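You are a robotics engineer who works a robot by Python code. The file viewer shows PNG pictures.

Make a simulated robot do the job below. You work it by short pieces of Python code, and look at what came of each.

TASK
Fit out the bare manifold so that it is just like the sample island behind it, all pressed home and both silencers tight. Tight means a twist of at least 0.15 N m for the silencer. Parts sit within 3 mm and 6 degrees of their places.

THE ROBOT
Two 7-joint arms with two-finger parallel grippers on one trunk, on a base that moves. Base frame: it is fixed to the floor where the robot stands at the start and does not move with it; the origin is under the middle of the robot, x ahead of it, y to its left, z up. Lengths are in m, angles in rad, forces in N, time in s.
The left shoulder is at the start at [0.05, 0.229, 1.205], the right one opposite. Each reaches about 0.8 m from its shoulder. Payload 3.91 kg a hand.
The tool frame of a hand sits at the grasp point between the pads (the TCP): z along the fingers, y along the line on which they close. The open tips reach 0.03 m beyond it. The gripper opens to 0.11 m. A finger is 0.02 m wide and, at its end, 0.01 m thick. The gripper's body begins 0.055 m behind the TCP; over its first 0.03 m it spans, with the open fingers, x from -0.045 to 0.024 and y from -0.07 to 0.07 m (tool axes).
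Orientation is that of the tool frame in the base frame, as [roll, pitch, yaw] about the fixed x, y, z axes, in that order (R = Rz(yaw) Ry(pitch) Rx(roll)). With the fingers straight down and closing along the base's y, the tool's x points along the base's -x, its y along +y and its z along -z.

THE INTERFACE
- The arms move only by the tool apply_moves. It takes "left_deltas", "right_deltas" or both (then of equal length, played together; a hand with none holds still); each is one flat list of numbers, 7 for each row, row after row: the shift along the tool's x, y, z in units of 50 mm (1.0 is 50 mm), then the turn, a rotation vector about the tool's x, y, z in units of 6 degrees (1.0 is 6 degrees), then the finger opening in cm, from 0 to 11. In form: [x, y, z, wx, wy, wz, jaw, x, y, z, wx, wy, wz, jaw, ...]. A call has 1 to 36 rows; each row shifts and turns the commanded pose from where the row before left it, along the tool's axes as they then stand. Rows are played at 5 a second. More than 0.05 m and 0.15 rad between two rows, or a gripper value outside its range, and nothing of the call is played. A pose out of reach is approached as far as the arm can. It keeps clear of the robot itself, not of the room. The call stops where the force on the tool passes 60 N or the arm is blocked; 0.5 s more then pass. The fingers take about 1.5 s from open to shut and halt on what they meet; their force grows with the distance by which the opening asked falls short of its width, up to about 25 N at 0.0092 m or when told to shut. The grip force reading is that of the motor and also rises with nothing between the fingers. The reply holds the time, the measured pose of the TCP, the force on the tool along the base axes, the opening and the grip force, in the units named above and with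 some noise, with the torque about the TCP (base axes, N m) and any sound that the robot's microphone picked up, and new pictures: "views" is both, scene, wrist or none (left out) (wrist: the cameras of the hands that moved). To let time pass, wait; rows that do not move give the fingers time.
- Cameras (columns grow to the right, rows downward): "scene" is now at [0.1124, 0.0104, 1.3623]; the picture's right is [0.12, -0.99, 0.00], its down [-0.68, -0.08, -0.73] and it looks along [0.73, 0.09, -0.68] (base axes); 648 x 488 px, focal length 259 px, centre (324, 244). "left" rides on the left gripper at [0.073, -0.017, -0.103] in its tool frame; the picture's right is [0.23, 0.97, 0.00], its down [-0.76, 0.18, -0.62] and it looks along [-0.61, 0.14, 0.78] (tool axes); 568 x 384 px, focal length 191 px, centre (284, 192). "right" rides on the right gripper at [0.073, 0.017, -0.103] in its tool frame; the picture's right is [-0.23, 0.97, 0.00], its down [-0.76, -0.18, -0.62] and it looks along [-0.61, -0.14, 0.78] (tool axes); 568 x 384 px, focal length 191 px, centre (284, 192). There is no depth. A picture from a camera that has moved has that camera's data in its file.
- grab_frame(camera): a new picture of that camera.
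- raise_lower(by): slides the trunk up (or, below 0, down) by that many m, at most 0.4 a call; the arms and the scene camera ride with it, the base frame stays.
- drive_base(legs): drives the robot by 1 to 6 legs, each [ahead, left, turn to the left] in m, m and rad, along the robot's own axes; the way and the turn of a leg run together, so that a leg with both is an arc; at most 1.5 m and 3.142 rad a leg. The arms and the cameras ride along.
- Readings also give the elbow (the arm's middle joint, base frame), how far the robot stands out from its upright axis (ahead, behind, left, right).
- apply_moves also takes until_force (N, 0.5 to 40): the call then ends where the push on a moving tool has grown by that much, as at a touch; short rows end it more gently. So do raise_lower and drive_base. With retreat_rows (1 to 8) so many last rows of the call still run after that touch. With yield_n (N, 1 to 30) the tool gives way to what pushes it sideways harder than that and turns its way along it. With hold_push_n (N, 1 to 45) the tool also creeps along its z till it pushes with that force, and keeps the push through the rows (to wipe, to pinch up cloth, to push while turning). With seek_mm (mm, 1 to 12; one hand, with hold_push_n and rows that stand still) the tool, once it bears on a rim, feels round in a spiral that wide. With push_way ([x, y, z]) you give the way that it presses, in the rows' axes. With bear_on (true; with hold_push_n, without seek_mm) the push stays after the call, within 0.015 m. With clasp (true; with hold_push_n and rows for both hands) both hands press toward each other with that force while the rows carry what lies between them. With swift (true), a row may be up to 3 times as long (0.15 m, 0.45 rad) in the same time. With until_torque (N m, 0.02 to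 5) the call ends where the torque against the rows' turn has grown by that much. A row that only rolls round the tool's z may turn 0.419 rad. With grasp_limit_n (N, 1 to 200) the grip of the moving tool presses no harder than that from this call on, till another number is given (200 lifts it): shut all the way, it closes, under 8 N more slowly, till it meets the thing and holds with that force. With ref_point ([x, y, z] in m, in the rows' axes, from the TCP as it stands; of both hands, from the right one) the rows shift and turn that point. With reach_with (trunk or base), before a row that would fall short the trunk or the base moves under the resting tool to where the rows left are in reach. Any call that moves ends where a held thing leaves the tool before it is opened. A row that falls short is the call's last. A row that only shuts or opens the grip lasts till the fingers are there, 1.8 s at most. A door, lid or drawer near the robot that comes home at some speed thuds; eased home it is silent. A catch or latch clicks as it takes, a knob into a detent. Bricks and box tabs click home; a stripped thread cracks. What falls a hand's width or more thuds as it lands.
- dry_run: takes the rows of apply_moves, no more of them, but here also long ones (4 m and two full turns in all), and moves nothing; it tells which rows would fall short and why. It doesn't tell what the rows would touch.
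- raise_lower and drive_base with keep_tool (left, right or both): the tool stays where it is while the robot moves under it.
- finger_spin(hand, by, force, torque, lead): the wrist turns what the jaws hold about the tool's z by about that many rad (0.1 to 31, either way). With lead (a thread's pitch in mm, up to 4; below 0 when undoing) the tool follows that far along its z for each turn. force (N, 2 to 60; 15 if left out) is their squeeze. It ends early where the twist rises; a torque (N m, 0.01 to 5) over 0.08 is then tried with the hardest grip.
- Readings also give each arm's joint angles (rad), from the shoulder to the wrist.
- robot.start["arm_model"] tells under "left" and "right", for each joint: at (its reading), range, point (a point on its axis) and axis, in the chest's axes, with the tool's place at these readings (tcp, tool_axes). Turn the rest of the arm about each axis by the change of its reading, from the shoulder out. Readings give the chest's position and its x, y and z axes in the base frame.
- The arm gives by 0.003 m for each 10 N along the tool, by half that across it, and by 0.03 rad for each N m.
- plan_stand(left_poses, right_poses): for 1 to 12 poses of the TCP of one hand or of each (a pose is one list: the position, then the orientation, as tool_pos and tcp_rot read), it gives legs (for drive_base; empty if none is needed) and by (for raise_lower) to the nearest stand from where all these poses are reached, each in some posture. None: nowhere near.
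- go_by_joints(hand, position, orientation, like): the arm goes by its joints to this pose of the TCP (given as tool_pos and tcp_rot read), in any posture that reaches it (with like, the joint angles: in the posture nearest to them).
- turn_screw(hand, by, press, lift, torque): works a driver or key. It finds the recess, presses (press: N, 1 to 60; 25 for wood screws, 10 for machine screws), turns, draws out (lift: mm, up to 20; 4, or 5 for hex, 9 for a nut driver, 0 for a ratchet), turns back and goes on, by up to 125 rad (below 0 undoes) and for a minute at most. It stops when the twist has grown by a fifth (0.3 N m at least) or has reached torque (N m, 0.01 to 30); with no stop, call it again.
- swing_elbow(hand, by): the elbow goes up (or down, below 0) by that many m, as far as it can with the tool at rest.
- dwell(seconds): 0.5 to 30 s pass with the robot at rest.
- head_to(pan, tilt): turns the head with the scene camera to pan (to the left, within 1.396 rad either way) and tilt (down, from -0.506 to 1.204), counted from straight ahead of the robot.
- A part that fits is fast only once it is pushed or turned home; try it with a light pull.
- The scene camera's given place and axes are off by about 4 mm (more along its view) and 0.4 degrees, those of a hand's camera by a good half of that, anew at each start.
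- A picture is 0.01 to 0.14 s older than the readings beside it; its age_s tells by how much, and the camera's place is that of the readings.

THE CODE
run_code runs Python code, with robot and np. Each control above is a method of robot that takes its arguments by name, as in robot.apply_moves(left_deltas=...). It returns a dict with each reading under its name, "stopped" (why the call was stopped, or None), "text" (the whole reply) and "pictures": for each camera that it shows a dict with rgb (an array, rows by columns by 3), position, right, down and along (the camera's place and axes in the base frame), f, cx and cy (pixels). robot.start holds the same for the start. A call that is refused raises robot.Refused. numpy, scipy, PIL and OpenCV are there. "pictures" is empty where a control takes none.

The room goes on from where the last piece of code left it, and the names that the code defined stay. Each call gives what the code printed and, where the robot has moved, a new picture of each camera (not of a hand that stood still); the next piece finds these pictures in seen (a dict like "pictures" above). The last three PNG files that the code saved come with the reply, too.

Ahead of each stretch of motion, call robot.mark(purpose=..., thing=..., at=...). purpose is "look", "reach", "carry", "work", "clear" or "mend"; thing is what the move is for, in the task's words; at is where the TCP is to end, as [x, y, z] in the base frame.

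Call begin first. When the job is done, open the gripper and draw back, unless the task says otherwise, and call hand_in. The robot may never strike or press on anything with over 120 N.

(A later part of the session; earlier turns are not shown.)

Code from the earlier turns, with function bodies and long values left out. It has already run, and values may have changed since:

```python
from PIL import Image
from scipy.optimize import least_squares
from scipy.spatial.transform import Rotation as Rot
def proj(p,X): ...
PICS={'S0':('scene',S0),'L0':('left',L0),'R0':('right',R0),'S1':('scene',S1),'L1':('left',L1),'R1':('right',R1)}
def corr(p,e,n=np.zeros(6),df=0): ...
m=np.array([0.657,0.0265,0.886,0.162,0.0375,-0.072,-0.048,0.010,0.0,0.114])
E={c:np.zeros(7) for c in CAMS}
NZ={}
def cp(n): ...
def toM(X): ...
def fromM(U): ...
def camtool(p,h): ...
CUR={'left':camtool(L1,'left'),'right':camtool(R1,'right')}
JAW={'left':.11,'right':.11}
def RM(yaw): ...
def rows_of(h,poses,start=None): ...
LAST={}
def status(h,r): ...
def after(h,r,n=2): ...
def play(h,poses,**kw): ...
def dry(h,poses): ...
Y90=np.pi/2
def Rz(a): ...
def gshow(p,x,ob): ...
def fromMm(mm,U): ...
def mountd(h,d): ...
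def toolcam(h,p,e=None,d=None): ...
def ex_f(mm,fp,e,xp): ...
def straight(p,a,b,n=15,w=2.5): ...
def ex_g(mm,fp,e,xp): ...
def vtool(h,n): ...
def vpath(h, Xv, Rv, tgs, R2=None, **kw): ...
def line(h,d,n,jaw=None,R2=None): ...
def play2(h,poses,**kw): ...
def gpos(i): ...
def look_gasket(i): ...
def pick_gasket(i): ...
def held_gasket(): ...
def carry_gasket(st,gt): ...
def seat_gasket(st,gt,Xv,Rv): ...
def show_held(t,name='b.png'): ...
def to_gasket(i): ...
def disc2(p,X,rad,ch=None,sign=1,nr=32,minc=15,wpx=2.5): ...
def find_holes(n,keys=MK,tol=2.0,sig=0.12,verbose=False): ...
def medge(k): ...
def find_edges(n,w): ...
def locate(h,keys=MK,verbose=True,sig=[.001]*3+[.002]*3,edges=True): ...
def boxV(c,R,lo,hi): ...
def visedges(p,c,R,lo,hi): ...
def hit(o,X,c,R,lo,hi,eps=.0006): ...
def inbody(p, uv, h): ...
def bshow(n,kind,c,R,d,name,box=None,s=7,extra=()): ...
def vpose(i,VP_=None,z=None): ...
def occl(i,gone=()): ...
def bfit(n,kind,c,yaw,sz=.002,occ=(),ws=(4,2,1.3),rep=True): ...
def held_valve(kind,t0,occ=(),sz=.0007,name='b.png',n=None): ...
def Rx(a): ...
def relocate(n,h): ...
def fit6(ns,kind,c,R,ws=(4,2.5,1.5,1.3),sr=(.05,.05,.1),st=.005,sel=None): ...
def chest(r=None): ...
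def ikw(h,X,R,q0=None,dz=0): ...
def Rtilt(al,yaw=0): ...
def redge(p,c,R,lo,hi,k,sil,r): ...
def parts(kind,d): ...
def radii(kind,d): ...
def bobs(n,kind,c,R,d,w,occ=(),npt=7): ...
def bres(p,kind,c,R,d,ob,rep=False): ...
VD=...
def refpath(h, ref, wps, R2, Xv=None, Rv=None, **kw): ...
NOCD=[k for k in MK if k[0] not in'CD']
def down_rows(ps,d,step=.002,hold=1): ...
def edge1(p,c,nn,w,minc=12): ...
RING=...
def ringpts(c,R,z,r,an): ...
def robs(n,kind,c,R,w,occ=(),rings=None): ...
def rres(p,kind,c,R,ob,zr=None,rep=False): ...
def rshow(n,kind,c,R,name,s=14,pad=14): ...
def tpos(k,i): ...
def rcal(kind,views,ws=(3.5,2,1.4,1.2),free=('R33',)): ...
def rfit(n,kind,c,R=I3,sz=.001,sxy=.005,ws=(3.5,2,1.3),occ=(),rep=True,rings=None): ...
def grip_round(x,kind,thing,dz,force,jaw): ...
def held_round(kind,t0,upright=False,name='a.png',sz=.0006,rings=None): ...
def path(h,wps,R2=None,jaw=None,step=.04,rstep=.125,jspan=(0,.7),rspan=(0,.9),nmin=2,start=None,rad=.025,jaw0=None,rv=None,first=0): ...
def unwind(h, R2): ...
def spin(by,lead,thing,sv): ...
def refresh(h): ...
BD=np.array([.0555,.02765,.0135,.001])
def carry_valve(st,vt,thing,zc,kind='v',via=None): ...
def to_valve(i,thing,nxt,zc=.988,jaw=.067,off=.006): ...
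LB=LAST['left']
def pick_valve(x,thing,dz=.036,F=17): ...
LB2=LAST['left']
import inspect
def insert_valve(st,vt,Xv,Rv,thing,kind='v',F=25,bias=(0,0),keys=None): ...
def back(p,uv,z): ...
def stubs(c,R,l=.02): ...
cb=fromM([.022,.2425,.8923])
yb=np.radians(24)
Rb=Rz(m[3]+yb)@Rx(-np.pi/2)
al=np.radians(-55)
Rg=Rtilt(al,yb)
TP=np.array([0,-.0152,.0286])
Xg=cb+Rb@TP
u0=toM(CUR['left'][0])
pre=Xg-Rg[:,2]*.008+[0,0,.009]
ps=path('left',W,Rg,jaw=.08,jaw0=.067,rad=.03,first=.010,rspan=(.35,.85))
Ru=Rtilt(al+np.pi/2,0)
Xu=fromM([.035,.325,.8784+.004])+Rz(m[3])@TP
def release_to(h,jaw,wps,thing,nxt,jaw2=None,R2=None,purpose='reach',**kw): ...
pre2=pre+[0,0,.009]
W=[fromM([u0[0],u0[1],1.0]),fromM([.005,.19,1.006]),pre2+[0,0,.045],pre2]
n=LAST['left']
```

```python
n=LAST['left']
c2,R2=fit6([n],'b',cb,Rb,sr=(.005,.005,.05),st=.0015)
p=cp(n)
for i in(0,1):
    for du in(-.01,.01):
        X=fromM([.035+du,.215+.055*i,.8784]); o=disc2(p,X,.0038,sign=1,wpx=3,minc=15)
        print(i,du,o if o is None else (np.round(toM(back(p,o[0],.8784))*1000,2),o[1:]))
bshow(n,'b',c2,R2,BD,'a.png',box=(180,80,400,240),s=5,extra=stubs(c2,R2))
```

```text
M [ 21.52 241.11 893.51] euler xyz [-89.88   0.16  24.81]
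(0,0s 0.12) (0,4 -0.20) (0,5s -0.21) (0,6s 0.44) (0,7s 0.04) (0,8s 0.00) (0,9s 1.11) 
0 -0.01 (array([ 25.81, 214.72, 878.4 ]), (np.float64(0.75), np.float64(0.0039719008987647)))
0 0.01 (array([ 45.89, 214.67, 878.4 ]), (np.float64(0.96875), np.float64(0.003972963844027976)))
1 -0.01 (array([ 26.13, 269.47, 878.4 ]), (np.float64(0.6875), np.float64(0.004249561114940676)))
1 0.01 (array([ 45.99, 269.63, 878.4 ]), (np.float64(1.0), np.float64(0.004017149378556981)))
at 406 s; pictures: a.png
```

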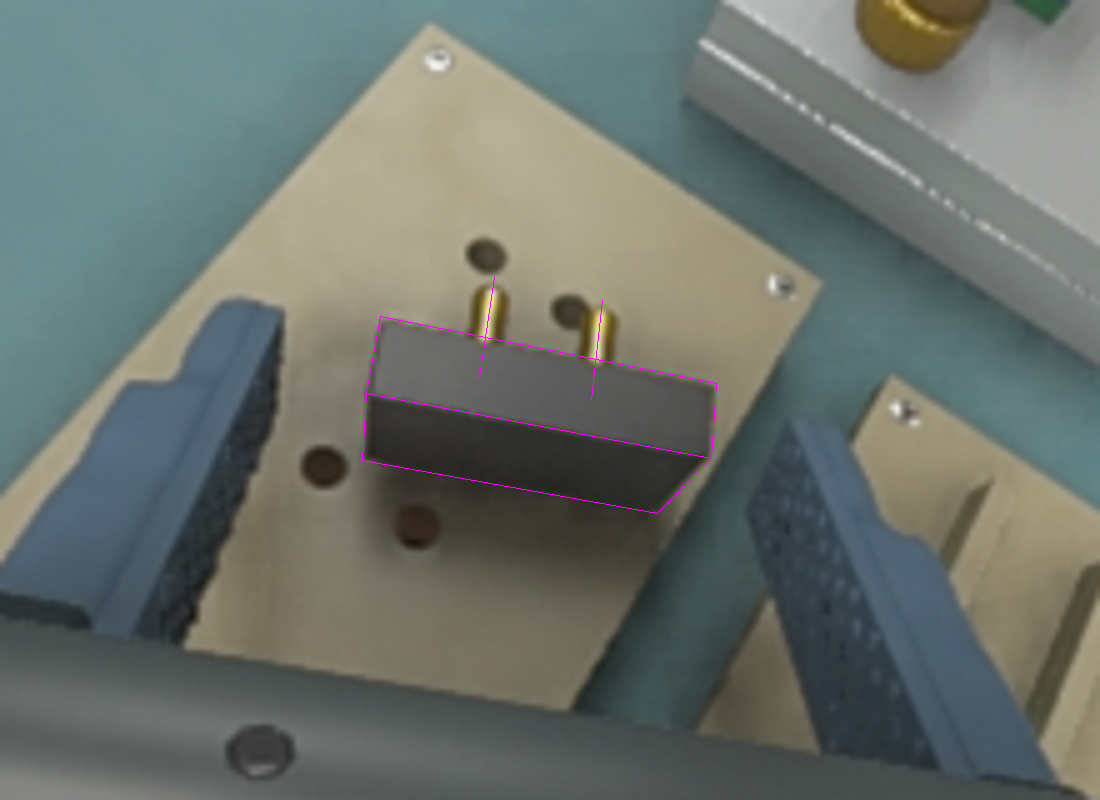

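```python
cb=fromM([.0218,.2416,.8927]); yb=np.radians(24.5); Rb=Rz(m[3]+yb)@Rx(-np.pi/2)
Rg=Rtilt(al,yb); Xg=cb+Rb@TP+[0,0,.0005]
ps=path('left',[Xg],Rg,step=.006,jaw=.064); ps.append((ps[-1][0],ps[-1][1],0.0))
robot.mark(purpose='mend',thing='blanking plate',at=list(map(float,Xg)))
r=play('left',ps,grasp_limit_n=17)
print('aim',toM(Xg))
n=LAST['left']; c2,R2=fit6([n],'b',cb,Rb,sr=(.02,.005,.01),st=.0015)
X,R=vtool('left',n); tb=R.T@(c2-X); Rtb=R.T@R2; print(tb*1000, Rb.T@(X-c2)*1000)
bshow(n,'b',c2,R2,BD,'a.png',box=(180,80,400,240),s=5,extra=stubs(c2,R2))
```

```text
left t=406.9 M [  9.06 268.39 910.37] yaw 102.03 tilt [-26.87 -49.87] F [-0.1, -0.2, 0.5] Mo [0.0, -0.03, -0.01] open 0.0555 grip 14.3 stopped: None
   >> ["left joints allow a turn about the tool's z of: [1.745, -5.061]"]
aim [0.0099 0.2676 0.9084]
M [ 20.81 241.15 892.92] euler xyz [-88.85  -0.7   24.77]
(0,0s 0.37) (0,4 -0.53) (0,6s 0.46) (0,8s 0.09) (0,9s -0.04) 
[ 2.7714  0.6904 34.2982] [  0.598  -17.4487  29.6599]
at 407 s; pictures: scene, left, a.png
```

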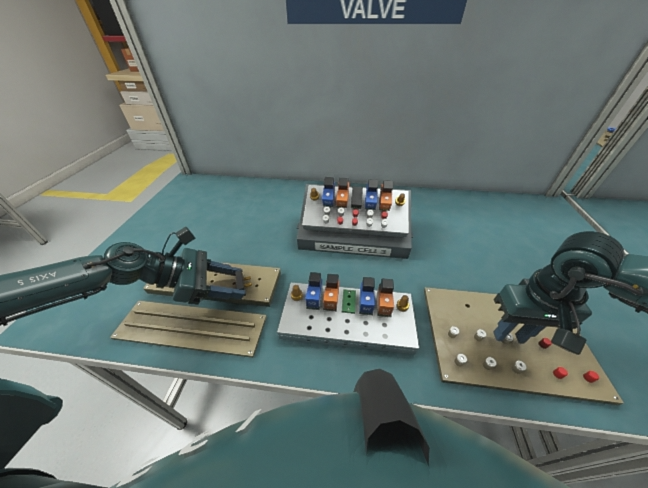

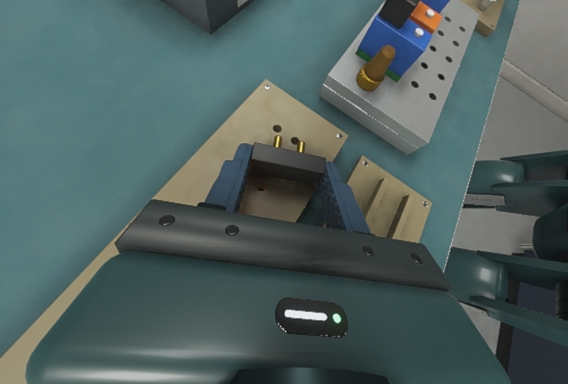

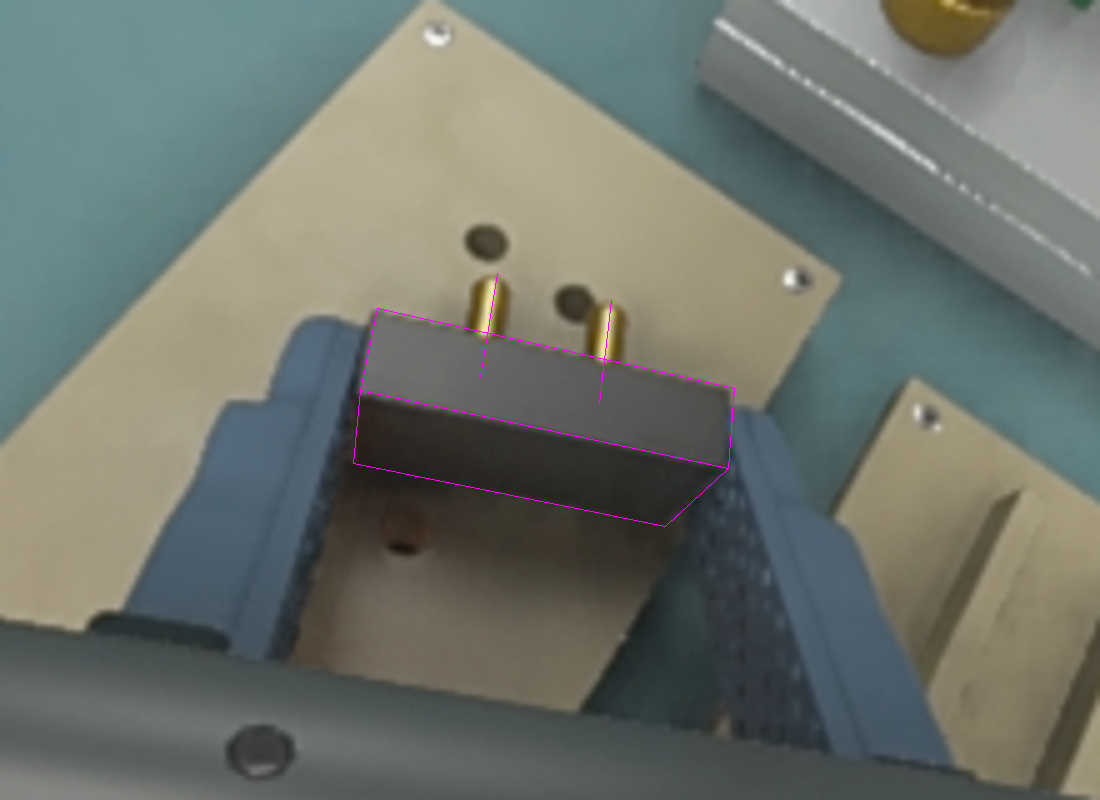

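```python
tb=np.array([.0028,.0002,.0343]); Rtb=Rtilt(al,0).T@(Rz(m[3])@Rx(-np.pi/2))
Ru=Rz(m[3])@Rtb.T
X,R=CUR['left']; o=toM(X+R@tb)
ps=refpath('left',tb,[fromM([o[0],o[1],.918]),fromM([.035,.325,.918]),fromM([.035,.325,.9095])],Ru,rad=.018,rspan=(.12,.95),rstep=.115)
print(len(ps))
for P_,R_,j in ps: 
    c=P_+R_@tb; Rp=R_@Rtb; low=min((c+Rp@np.array(q))[2] for q in[(0,0,-.02),(0,.014,0),(0,.014,.0135)]); print(np.round(toM(c)*1000),round(low*1000,1),end='; ')
dry('left',ps)
robot.mark(purpose='mend',thing='blanking plate',at=list(map(float,ps[-1][0])))
r=play('left',ps)
n=LAST['left']; X,R=vtool('left',n); print(toM(X+R@tb))
bshow(n,'b',X+R@tb,R@Rtb,BD,'a.png',box=(180,60,400,240),s=5,extra=stubs(X+R@tb,R@Rtb))
```

```text
21
[ 21. 241. 895.] 881.0; [ 21. 241. 898.] 884.0; [ 21. 241. 902.] 887.9; [ 21. 241. 907.] 892.6; [ 22. 243. 912.] 897.7; [ 22. 247. 915.] 901.9; [ 23. 253. 917.] 904.3; [ 24. 259. 918.] 905.4; [ 25. 266. 918.] 906.1; [ 26. 273. 918.] 905.9; [ 28. 280. 918.] 904.3; [ 29. 287. 918.] 902.8; [ 30. 294. 918.] 901.5; [ 31. 300. 918.] 900.4; [ 32. 306. 918.] 899.5; [ 33. 312. 918.] 898.8; [ 34. 317. 917.] 897.9; [ 34. 322. 917.] 896.8; [ 35. 325. 915.] 894.6; [ 35. 325. 912.] 891.6; [ 35. 325. 910.] 889.5; every row is in reach
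left t=411.4 M [ 35.41 307.68 935.62] yaw 88.52 tilt [ 4.9  34.55] F [-0.5, -0.3, -0.5] Mo [-0.03, -0.03, 0.01] open 0.0552 grip 14.4 stopped: None
   >> ["left joints allow a turn about the tool's z of: [2.443, -3.665]"]
[0.0353 0.325  0.9059]
at 411 s; pictures: scene, left, a.png
```

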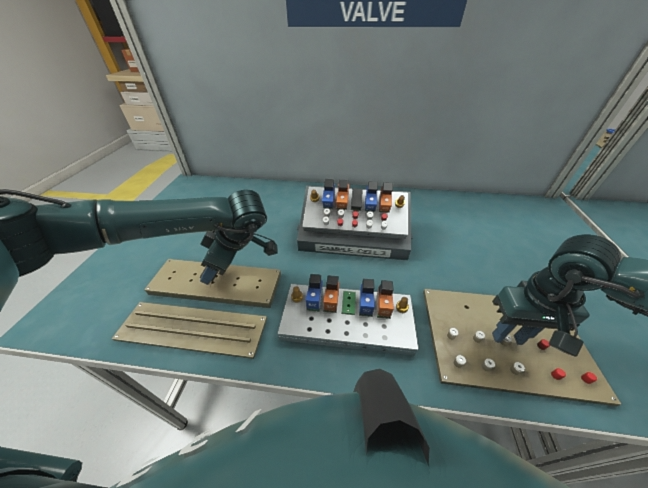

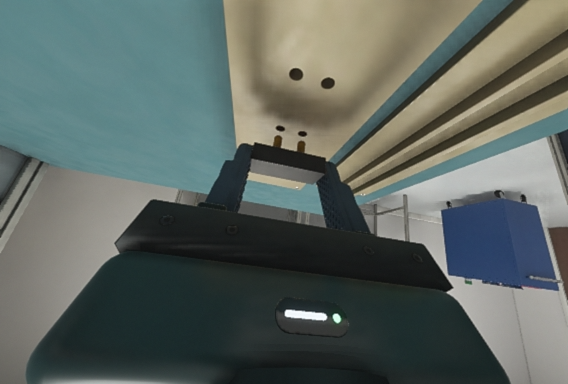

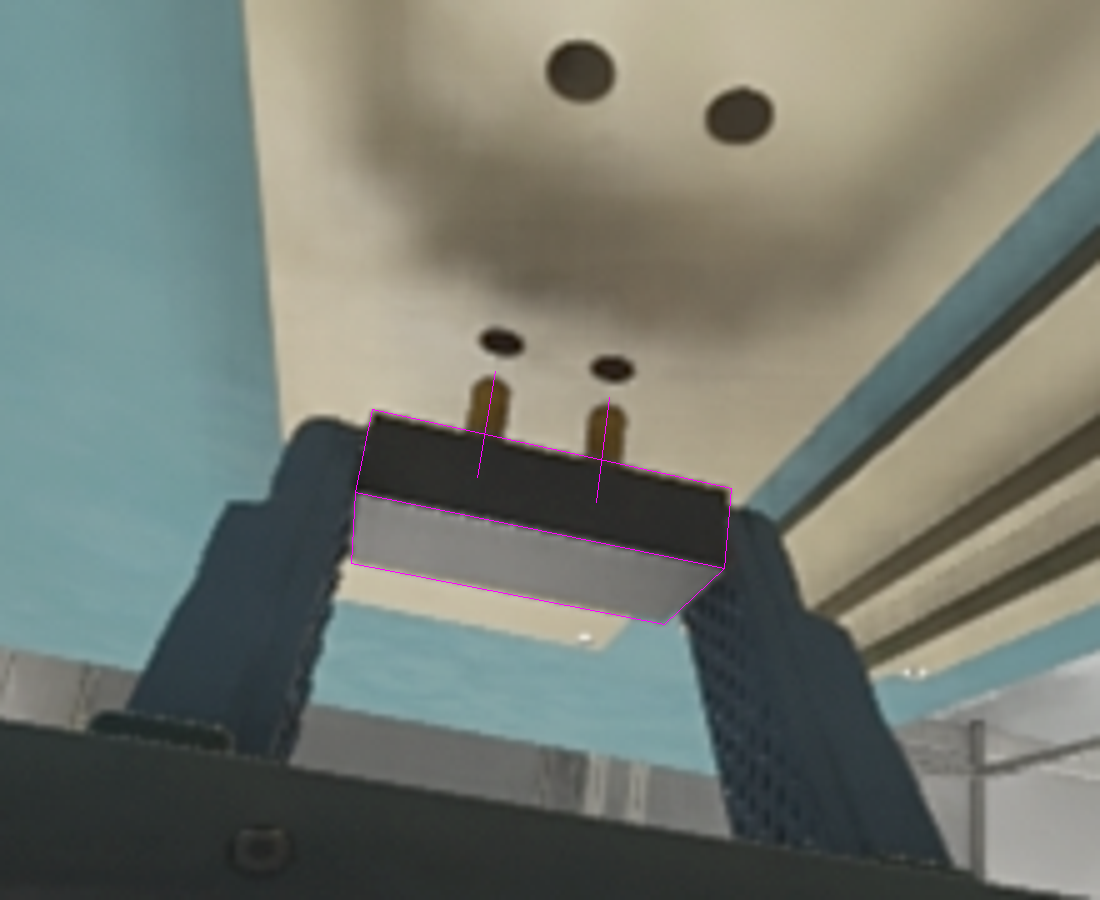

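```python
def locate_tray(h,P3s,rad=.004,sig=[.0012]*3+[.002]*3):
    n=LAST[h]; p=PICS[n][1]; NZ[n]=np.zeros(6)
    for w in(3.5,1.5):
        q=cp(n); ob=[(X,disc2(q,X,rad,wpx=w)) for X in P3s]; ob=[(X,o[0]) for X,o in ob if o]
        P3=np.array([o[0] for o in ob]); UV=np.array([o[1] for o in ob])
        s=least_squares(lambda z:np.r_[(proj(corr(p,E[h],z,E[h][6]),P3)-UV).ravel()/.12,z/sig],NZ[n],x_scale=.001); NZ[n]=s.x
    X,R=vtool(h,n); print(len(ob),'holes rms %.2f'%np.sqrt(((proj(cp(n),P3)-UV)**2).mean()),'M',np.round(toM(X)*1000,2),'vs kin',np.round((toM(X)-toM(CUR[h][0]))*1000,2),np.round(NZ[n][3:]*1000,1)); return X,R
TH=lambda ii:[fromM([.035+du,.215+.055*i,.8784]) for i in ii for du in(-.01,.01)]
Xv,Rv=locate_tray('left',TH([1,2]))
n=LAST['left']
c2,R2=fit6([n],'b',Xv+Rv@tb,Rv@Rtb,sr=(.02,.005,.005),st=.0008)
print(Rv.T@(c2-Xv)*1000, toM(Xv+Rv@tb)*1000)
bshow(n,'b',c2,R2,BD,'a.png',box=(220,100,360,210),s=8,extra=stubs(c2,R2,.0275))
```

```text
4 holes rms 0.02 M [ 35.47 305.46 935.42] vs kin [ 0.06 -2.23 -0.2 ] [-0.2 -0.2  0.9]
M [ 35.35 322.67 905.69] euler xyz [-0.03 -0.22  0.03]
(0,0s 0.04) (0,4 -0.20) (0,6s 0.06) (0,8s -0.06) (0,9s 0.01) 
[ 2.8608  0.2073 34.2311] [ 35.3585 322.757  905.6672]
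at 411 s; pictures: a.png
```

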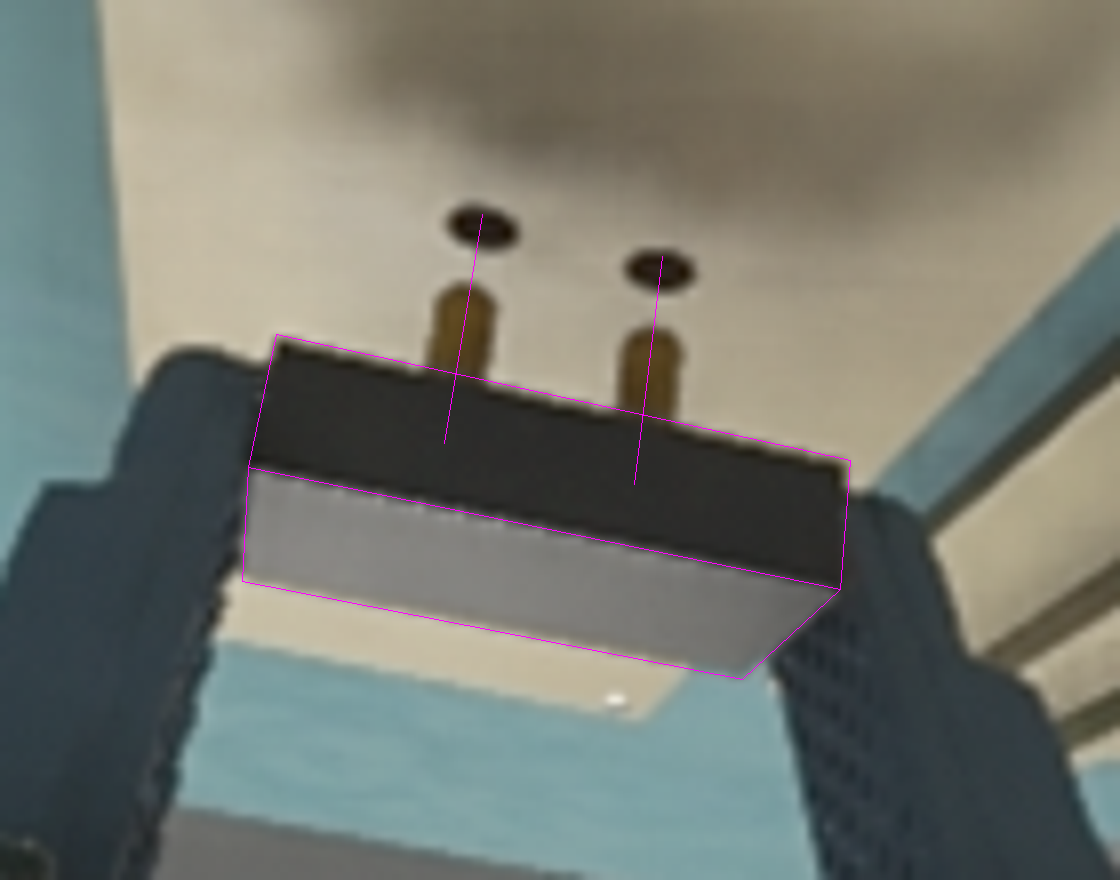

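```python
cv=Xv+Rv@tb; tg=Xv+fromM([.035,.3248,.9015])-cv
ps=down_rows(vpath('left',Xv,Rv,[tg],Ru,step=.003),.021,step=.003)
robot.mark(purpose='mend',thing='blanking plate',at=list(map(float,ps[-1][0])))
r=play('left',ps,until_force=4)
Xv,Rv=locate_tray('left',TH([0,1]))
n=LAST['left']
c2,R2=fit6([n],'b',Xv+Rv@tb,Rv@Rtb,sr=(.02,.005,.005),st=.0008)
bshow(n,'b',c2,R2,BD,'a.png',box=(220,100,360,210),s=8,extra=stubs(c2,R2,.02))
```

```text
left t=413.6 M [ 35.53 310.08 911.09] yaw 88.22 tilt [ 5.37 34.85] F [0.9, 0.2, 0.2] Mo [-0.01, 0.03, -0.01] open 0.0552 grip 14.5 stopped: None
   >> ["left joints allow a turn about the tool's z of: [2.443, -3.84]"]
2 holes rms 0.03 M [ 35.13 308.16 910.57] vs kin [-0.39 -1.92 -0.52] [-0.5 -0.2  0.4]
M [ 34.75 325.66 880.99] euler xyz [0.23 0.31 0.04]
(0,4 -0.01) (0,6s -0.01)
at 414 s; pictures: scene, left, a.png
```

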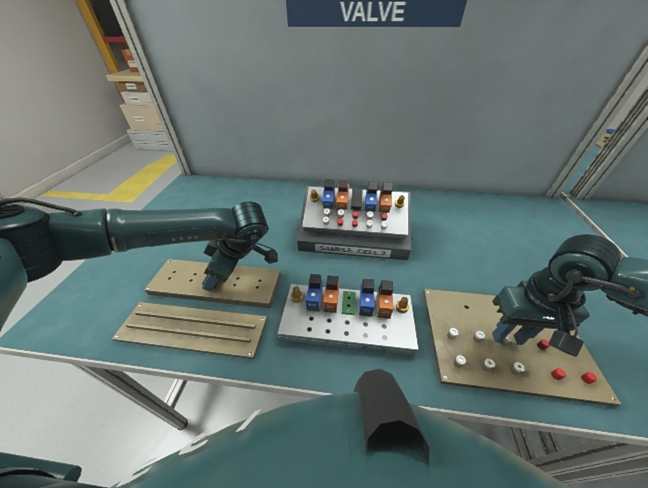

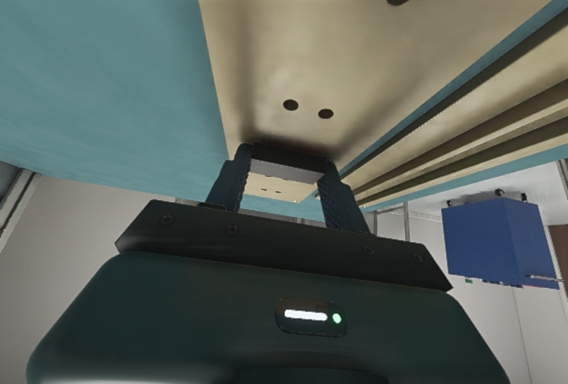

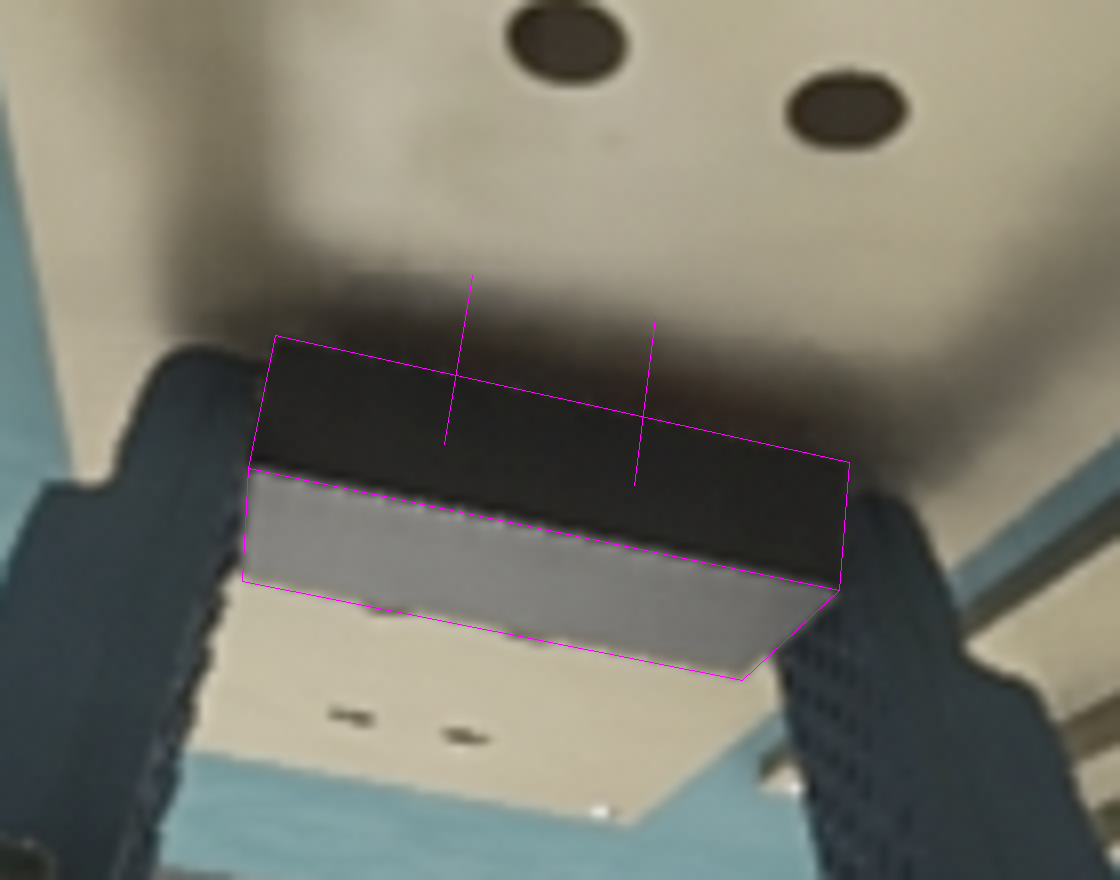

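```python
X,R=CUR['left']
robot.mark(purpose='mend',thing='blanking plate',at=list(map(float,fromM([.035,.325,.8784+.039]))))
r=robot.apply_moves(left_deltas=rows_of('left',[(X,R,.068)])); JAW['left']=.068; after('left',r)
Xv,Rv=locate_tray('left',TH([0,1]))
tip=np.array([0,0,.03]); o=toM(Xv+Rv@tip); print(o)
ps=refpath('left',tip,[fromM([.035,.325,.8895])],RM(Y90),Xv,Rv,jaw=.072,rspan=(0,1),rstep=.11)
r=play('left',ps)
Xv,Rv=locate_tray('left',TH([0,1,3]))
n=LAST['left']
x=bfit(n,'b',fromM([.035,.325,.8784]),m[3],sz=.0005)
bshow(n,'b',x[:3],Rz(x[3]),BD,'a.png',box=(220,100,360,210),s=8)
```

```text
left t=414.2 M [ 35.54 310.08 910.99] yaw 88.21 tilt [ 5.37 34.84] F [0.3, -0.2, 0.1] Mo [-0.01, 0.02, -0.04] open 0.0683 grip 0.1 stopped: None
   >> ["left joints allow a turn about the tool's z of: [2.443, -3.84]"]
2 holes rms 0.02 M [ 35.21 308.24 910.24] vs kin [-0.32 -1.84 -0.75] [-0.5 -0.1  0.3]
[0.0351 0.3255 0.8857]
left t=415.9 M [ 36.45 327.15 921.18] yaw 89.91 tilt [-0.22  0.22] F [0.2, 0.1, -0.4] Mo [0.01, 0.01, 0.02] open 0.0721 grip 0.0 stopped: None
   >> ["left joints allow a turn about the tool's z of: [1.92, -4.014]"]
4 holes rms 0.04 M [ 35.62 325.14 920.61] vs kin [-0.83 -2.01 -0.57] [-0.7  0.3  2. ]
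  M [ 34.93 324.33 879.41] yaw 0.21 (0,0s 0.14) (0,4 -0.30) (0,5s 1.70) (0,6s 0.21) (0,7s 0.14) (0,8s -0.02) (0,9s 0.01)
at 416 s; pictures: scene, left, a.png
```

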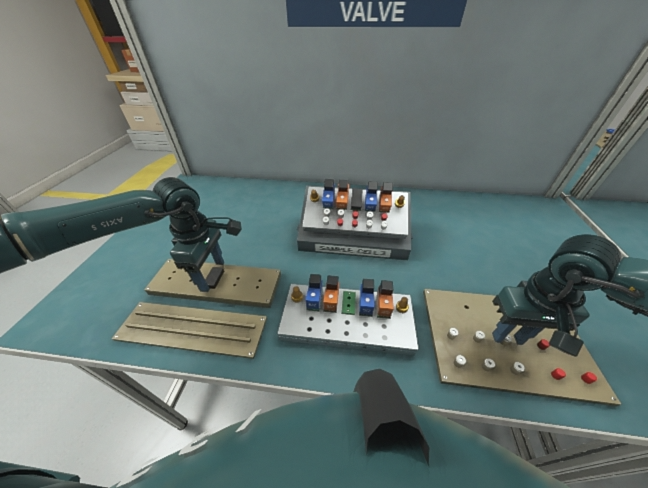

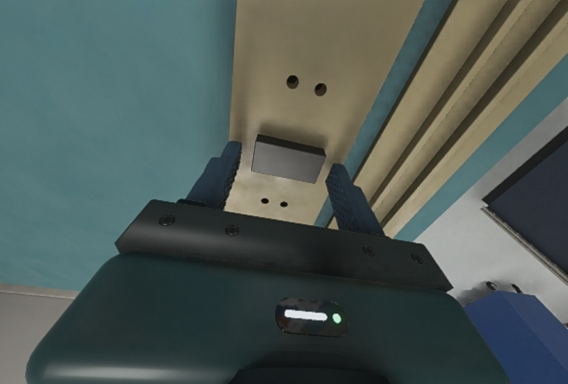

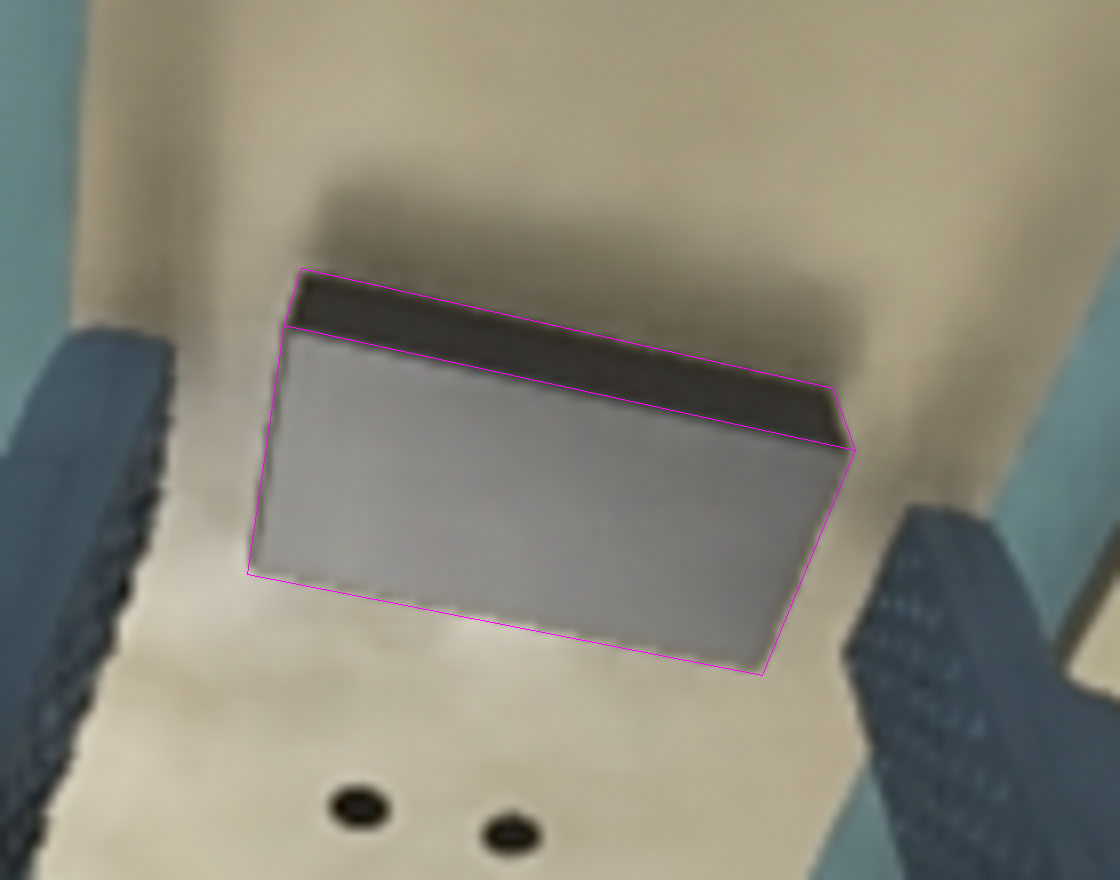

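```python
tg=fromM([.035,.3249,.8788+.0315])
ps=vpath('left',Xv,Rv,[tg],RM(Y90),step=.007,jaw=.064); ps.append((ps[-1][0],ps[-1][1],0.0))
robot.mark(purpose='reach',thing='blanking plate',at=list(map(float,tg)))
r=play('left',ps,grasp_limit_n=17)
Xv,Rv=locate_tray('left',TH([1,3]))
vt=held_valve('b',[0,0,(Xv[2]-.8788)],sz=.0005)
print(toM(Xv+Rv@vt))
```

```text
left t=417.7 M [ 35.77 325.26 911.13] yaw 89.89 tilt [ 0.06 -0.11] F [0.5, 0.0, 0.4] Mo [0.04, 0.01, 0.01] open 0.0554 grip 14.3 stopped: None
   >> ["left joints allow a turn about the tool's z of: [1.92, -4.014]"]
4 holes rms 0.06 M [ 34.74 323.46 910.24] vs kin [-1.03 -1.8  -0.89] [-0.2  0.1  2.3]
in tool [-0.9735  0.0676 31.0121] (0,0s 0.22) (0,4 -0.32) (0,6s 0.20) (0,8s 0.01) (0,9s -0.11) 
[0.0346 0.3244 0.8792]
at 418 s; pictures: scene, left, b.png
```

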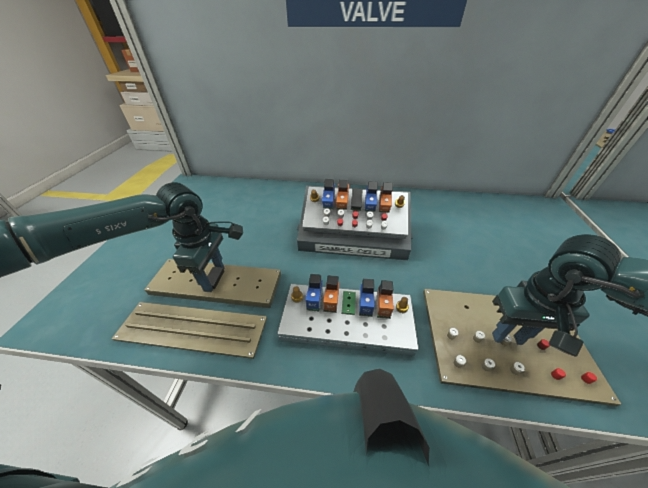

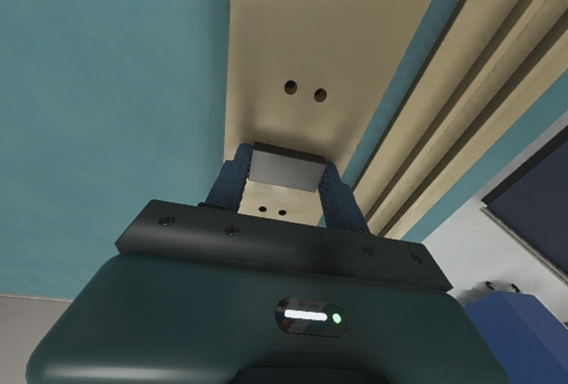

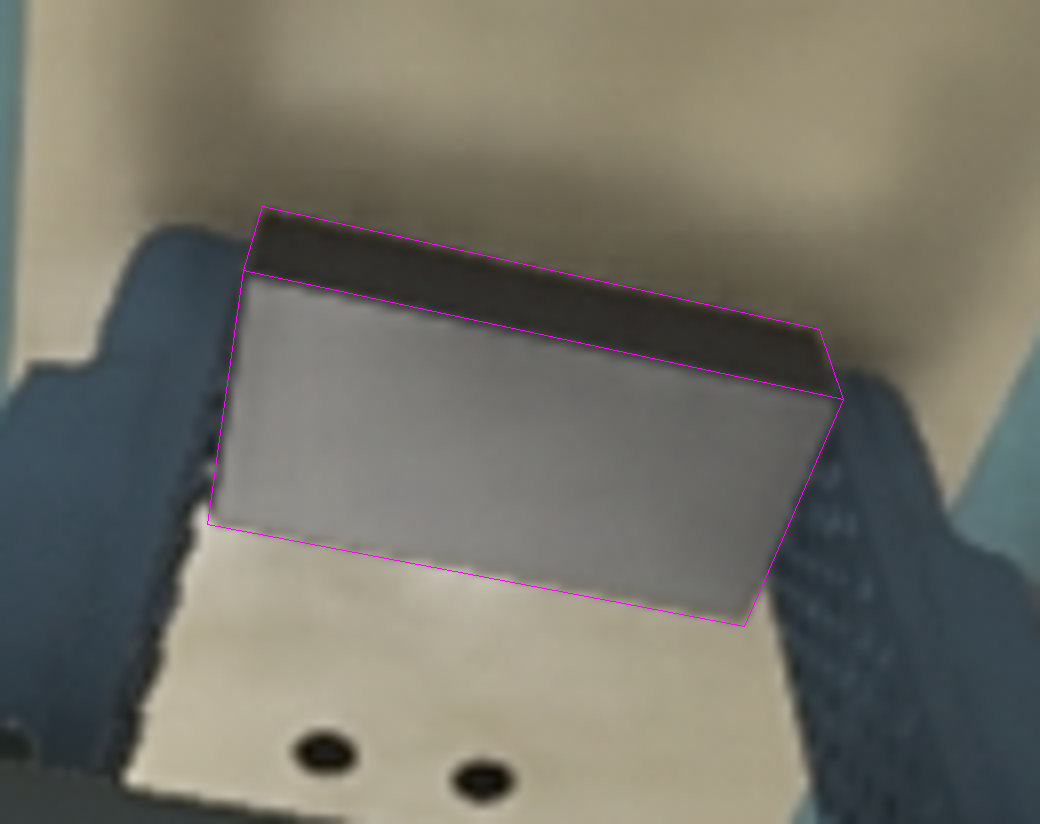

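```python
vt=np.array([-.0011,0,.0314])
u0=toM(CUR['left'][0]); v=vt[0]+.001; tg=fromM([0,v,.8945+.028+vt[2]])
W=[fromM([u0[0],u0[1],.925+vt[2]]),fromM([.005,.17,.978+vt[2]]),fromM([0,v,.978+vt[2]]),tg]
ps=path('left',W,RM(Y90),rad=.016,step=.026)
for P_,R_,j in ps: print(np.round(toM(P_+R_@vt)*1000),end=' ')
robot.mark(purpose='carry',thing='blanking plate',at=list(map(float,tg)))
r=play('left',ps); print('aim',np.round(toM(tg)*1000,2),len(ps))
Xv,Rv,_=locate('left',NOCD)
occ=[(fromM([0,(2-s)*m[4],.895]),Rz(m[3]),*b) for s in(0,1,3,4) for b in parts('v',VD)]
vt2=held_valve('b',vt,occ=occ,sz=.0005)
```

```text
[ 36. 326. 887.] [ 36. 326. 897.] [ 36. 326. 910.] [ 35. 321. 925.] [ 32. 305. 932.] [ 28. 287. 939.] [ 24. 267. 945.] [ 20. 246. 953.] [ 15. 224. 960.] [ 11. 201. 968.] [  6. 177. 975.] [  4. 153. 978.] [  4. 128. 978.] [  3. 103. 978.] [  2.  80. 978.] [  2.  57. 978.] [  1.  35. 978.] [  0.  16. 978.] [  0.   2. 969.] [ -0.   1. 953.] [  0.   1. 940.] [  0.   1. 930.] [  0.   1. 922.] left t=422.7 M [ -0.07   1.15 953.16] yaw 89.84 tilt [0.04 0.01] F [0.1, 0.8, 0.3] Mo [0.02, 0.01, 0.0] open 0.0554 grip 14.8 stopped: None
   >> ["left joints allow a turn about the tool's z of: [2.793, -3.316]"]
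aim [  0.   -0.1 953.9] 23
 located L84 7 holes rms 0.05 [('back', 13, 0.07), ('front', 18, -0.08)] M [ -1.57  -1.25 953.31] vs kin [-1.49 -2.4   0.16] rot [-0.6  0.4 -2.6]
in tool [-1.4996  0.0477 31.5593] (0,0s 0.10) (0,4 -0.13) (0,6s 0.02) (0,8s 0.22) (0,9s -0.14)
at 423 s; pictures: scene, left, b.png
```

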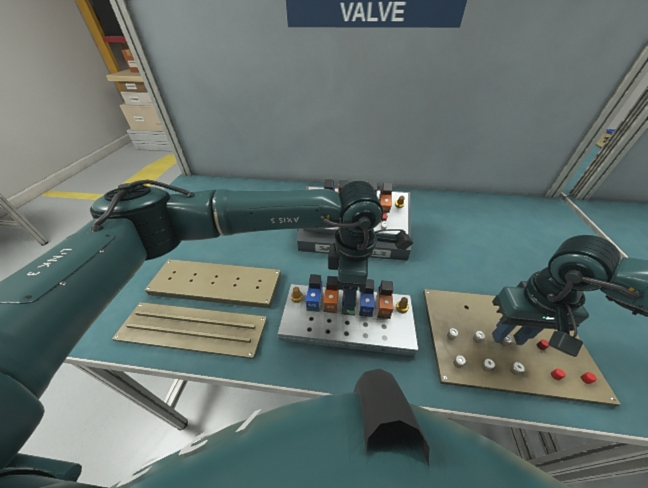

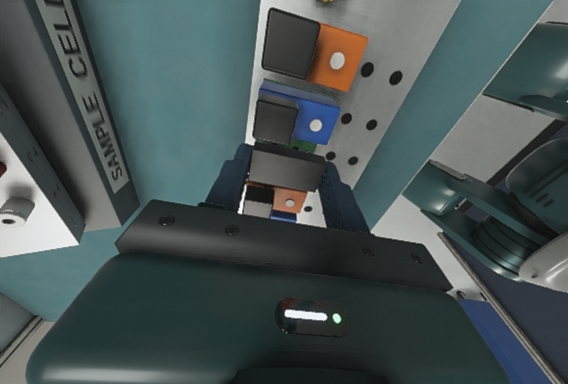

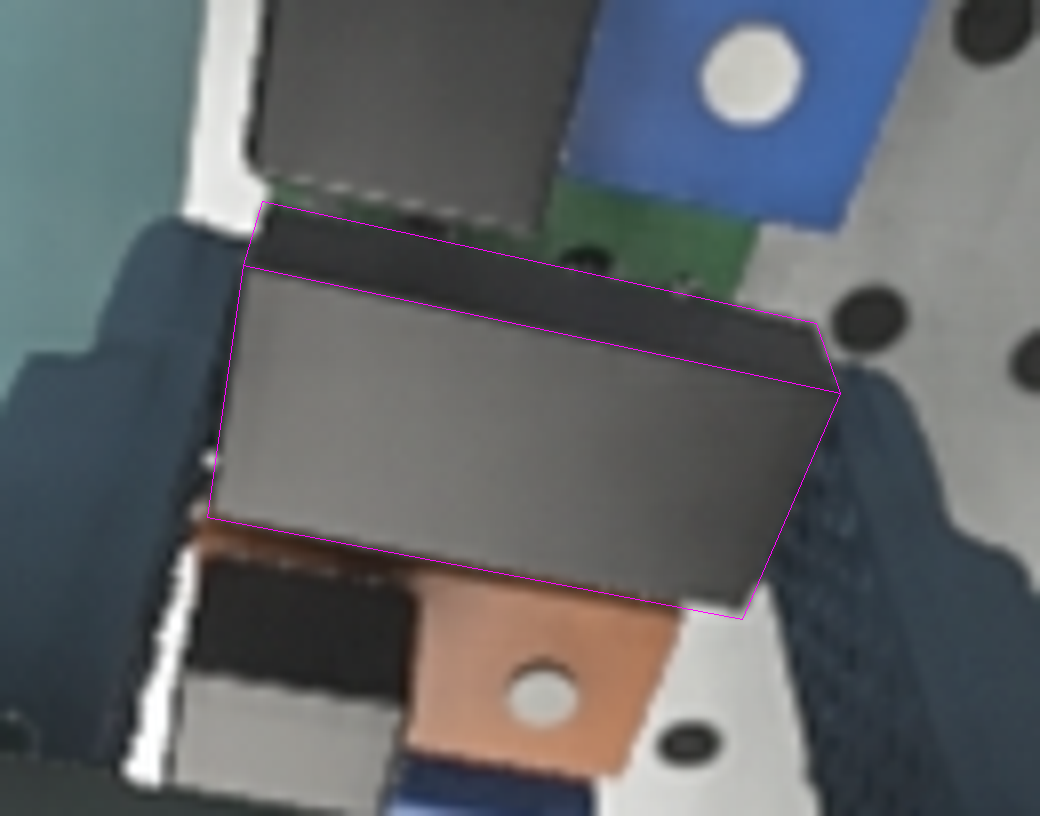

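```python
vt=np.array([-.0014,0,.0315])
cv=Xv+Rv@vt; tg=Xv+fromM([0,0,.9165])-cv
ps=down_rows(vpath('left',Xv,Rv,[tg],RM(Y90),step=.004),.021,step=.0021)
robot.mark(purpose='work',thing='blanking plate',at=list(map(float,fromM([0,0,.8945+vt[2]]))))
r=play('left',ps,until_force=7)
Xv,Rv,_=locate('left',NOCD); t=held_valve('b',vt,occ=occ,sz=.0005); c=toM(Xv+Rv@t); print('part at',np.round(c*1000,2))
if c[2]<.903:
    r=play('left',line('left',[0,0,0],6),hold_push_n=25,grasp_limit_n=200); print([l for l in r['text'].split('\n') if 'left_mean' in l])
    Xv,Rv,_=locate('left',NOCD); t=held_valve('b',vt,occ=occ,sz=.002); print('part at',np.round(toM(Xv+Rv@t)*1000,2))
```

```text
left t=425.5 M [  2.36   0.2  926.8 ] yaw 90.22 tilt [0.09 0.19] F [-1.4, 3.1, -0.5] Mo [0.06, 0.03, -0.01] open 0.0554 grip 15.2 stopped: None
   >> ["left joints allow a turn about the tool's z of: [2.793, -3.316]"]
 located L85 5 holes rms 0.04 [('back', 10, 0.03), ('front', 18, 0.02)] M [  0.25  -1.2  927.19] vs kin [-2.11 -1.4   0.39] rot [-1.7  0.8 -2.1]
in tool [-1.5    -0.0129 31.7297] (0,4 -0.79) (0,6s -0.01) (0,8s 0.05) 
part at [  0.2    0.36 895.47]
left t=426.9 M [  1.11   0.72 925.21] yaw 90.38 tilt [ 0.04 -0.03] F [-4.3, 6.7, 23.8] Mo [0.14, 0.22, -0.02] open 0.0551 grip 24.3 stopped: None
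   >> ["left joints allow a turn about the tool's z of: [2.793, -3.491]", 'heard: snap']
['left_mean force: [-3.89, 5.54, 18.77]']
 located L86 5 holes rms 0.05 [('back', 10, -0.03), ('front', 18, -0.0)] M [  0.17  -0.95 925.65] vs kin [-0.94 -1.67  0.44] rot [-1.8  0.2 -3.5]
in tool [-1.6256 -0.0006 32.1363] (0,4 -1.12) (0,6s -0.11) (0,8s 0.01) 
part at [  0.12   0.6  893.51]
at 427 s; pictures: scene, left, b.png
```

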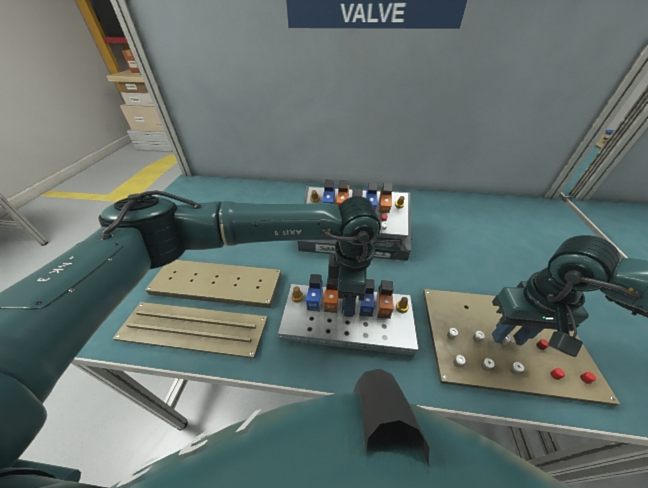

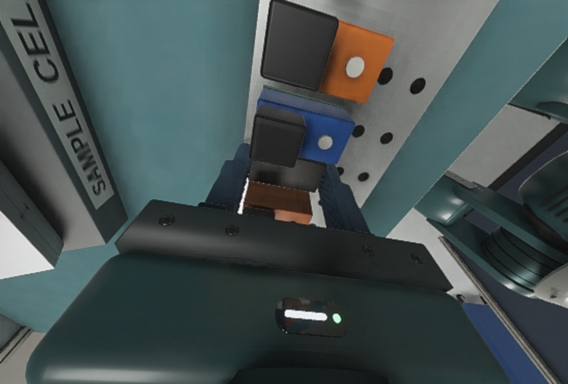

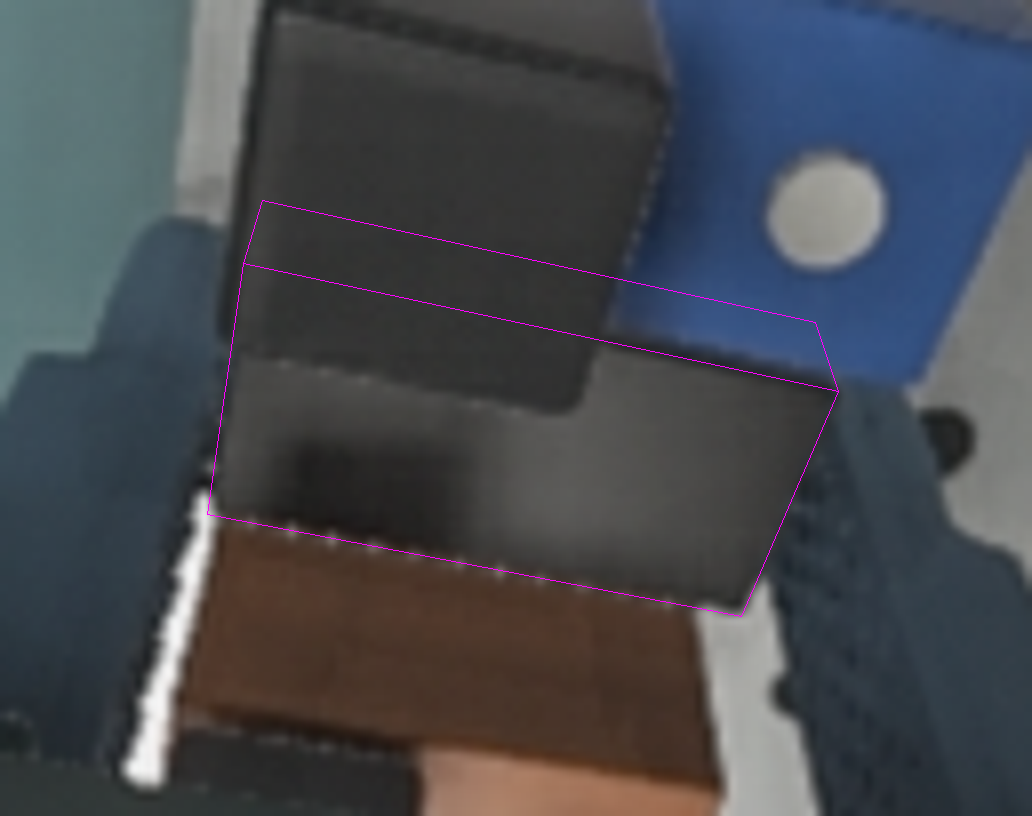

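```python
print(RING)
refresh('right'); n=LAST['right']; print(toM(CUR['right'][0]))
Image.fromarray(PICS[n][1]['rgb']).resize((1136,768),Image.LANCZOS).save('a.png')
```

```text
{'s': [[0, 0.01246, 'near', 1], [0.0108, 0.0125, 'far', 0.3], [0.0111, 0.0088, 'near', 0.6], [0.0329, 0.00685, 'far', 1], [0.0335, 0.0071, 'near', 0.3]], 'w': [[np.float64(6.709751344350601e-09), np.float64(0.007445554266857238), 'near', 0.6], [np.float64(0.018956058216333026), np.float64(0.007761492400129347), 'far', 1], [np.float64(0.018710439816465384), np.float64(0.007888066744626304), 'near', 0.6], [np.float64(0.018891736245026745), np.float64(0.002797954676106608), 'all', 0.8]], 'r': [[np.float64(-1.4530037430292708e-09), np.float64(0.00758689100249644), 'near', 1], [np.float64(0.014034645401160367), np.float64(0.007703805327228561), 'far', 1], [np.float64(0.01567284093909434), np.float64(0.007869291177515161), 'near', 0.5]]}
right [ -40.42 -307.9   917.11]
[-0.0404 -0.3079  0.9171]
at 427 s; pictures: a.png
```

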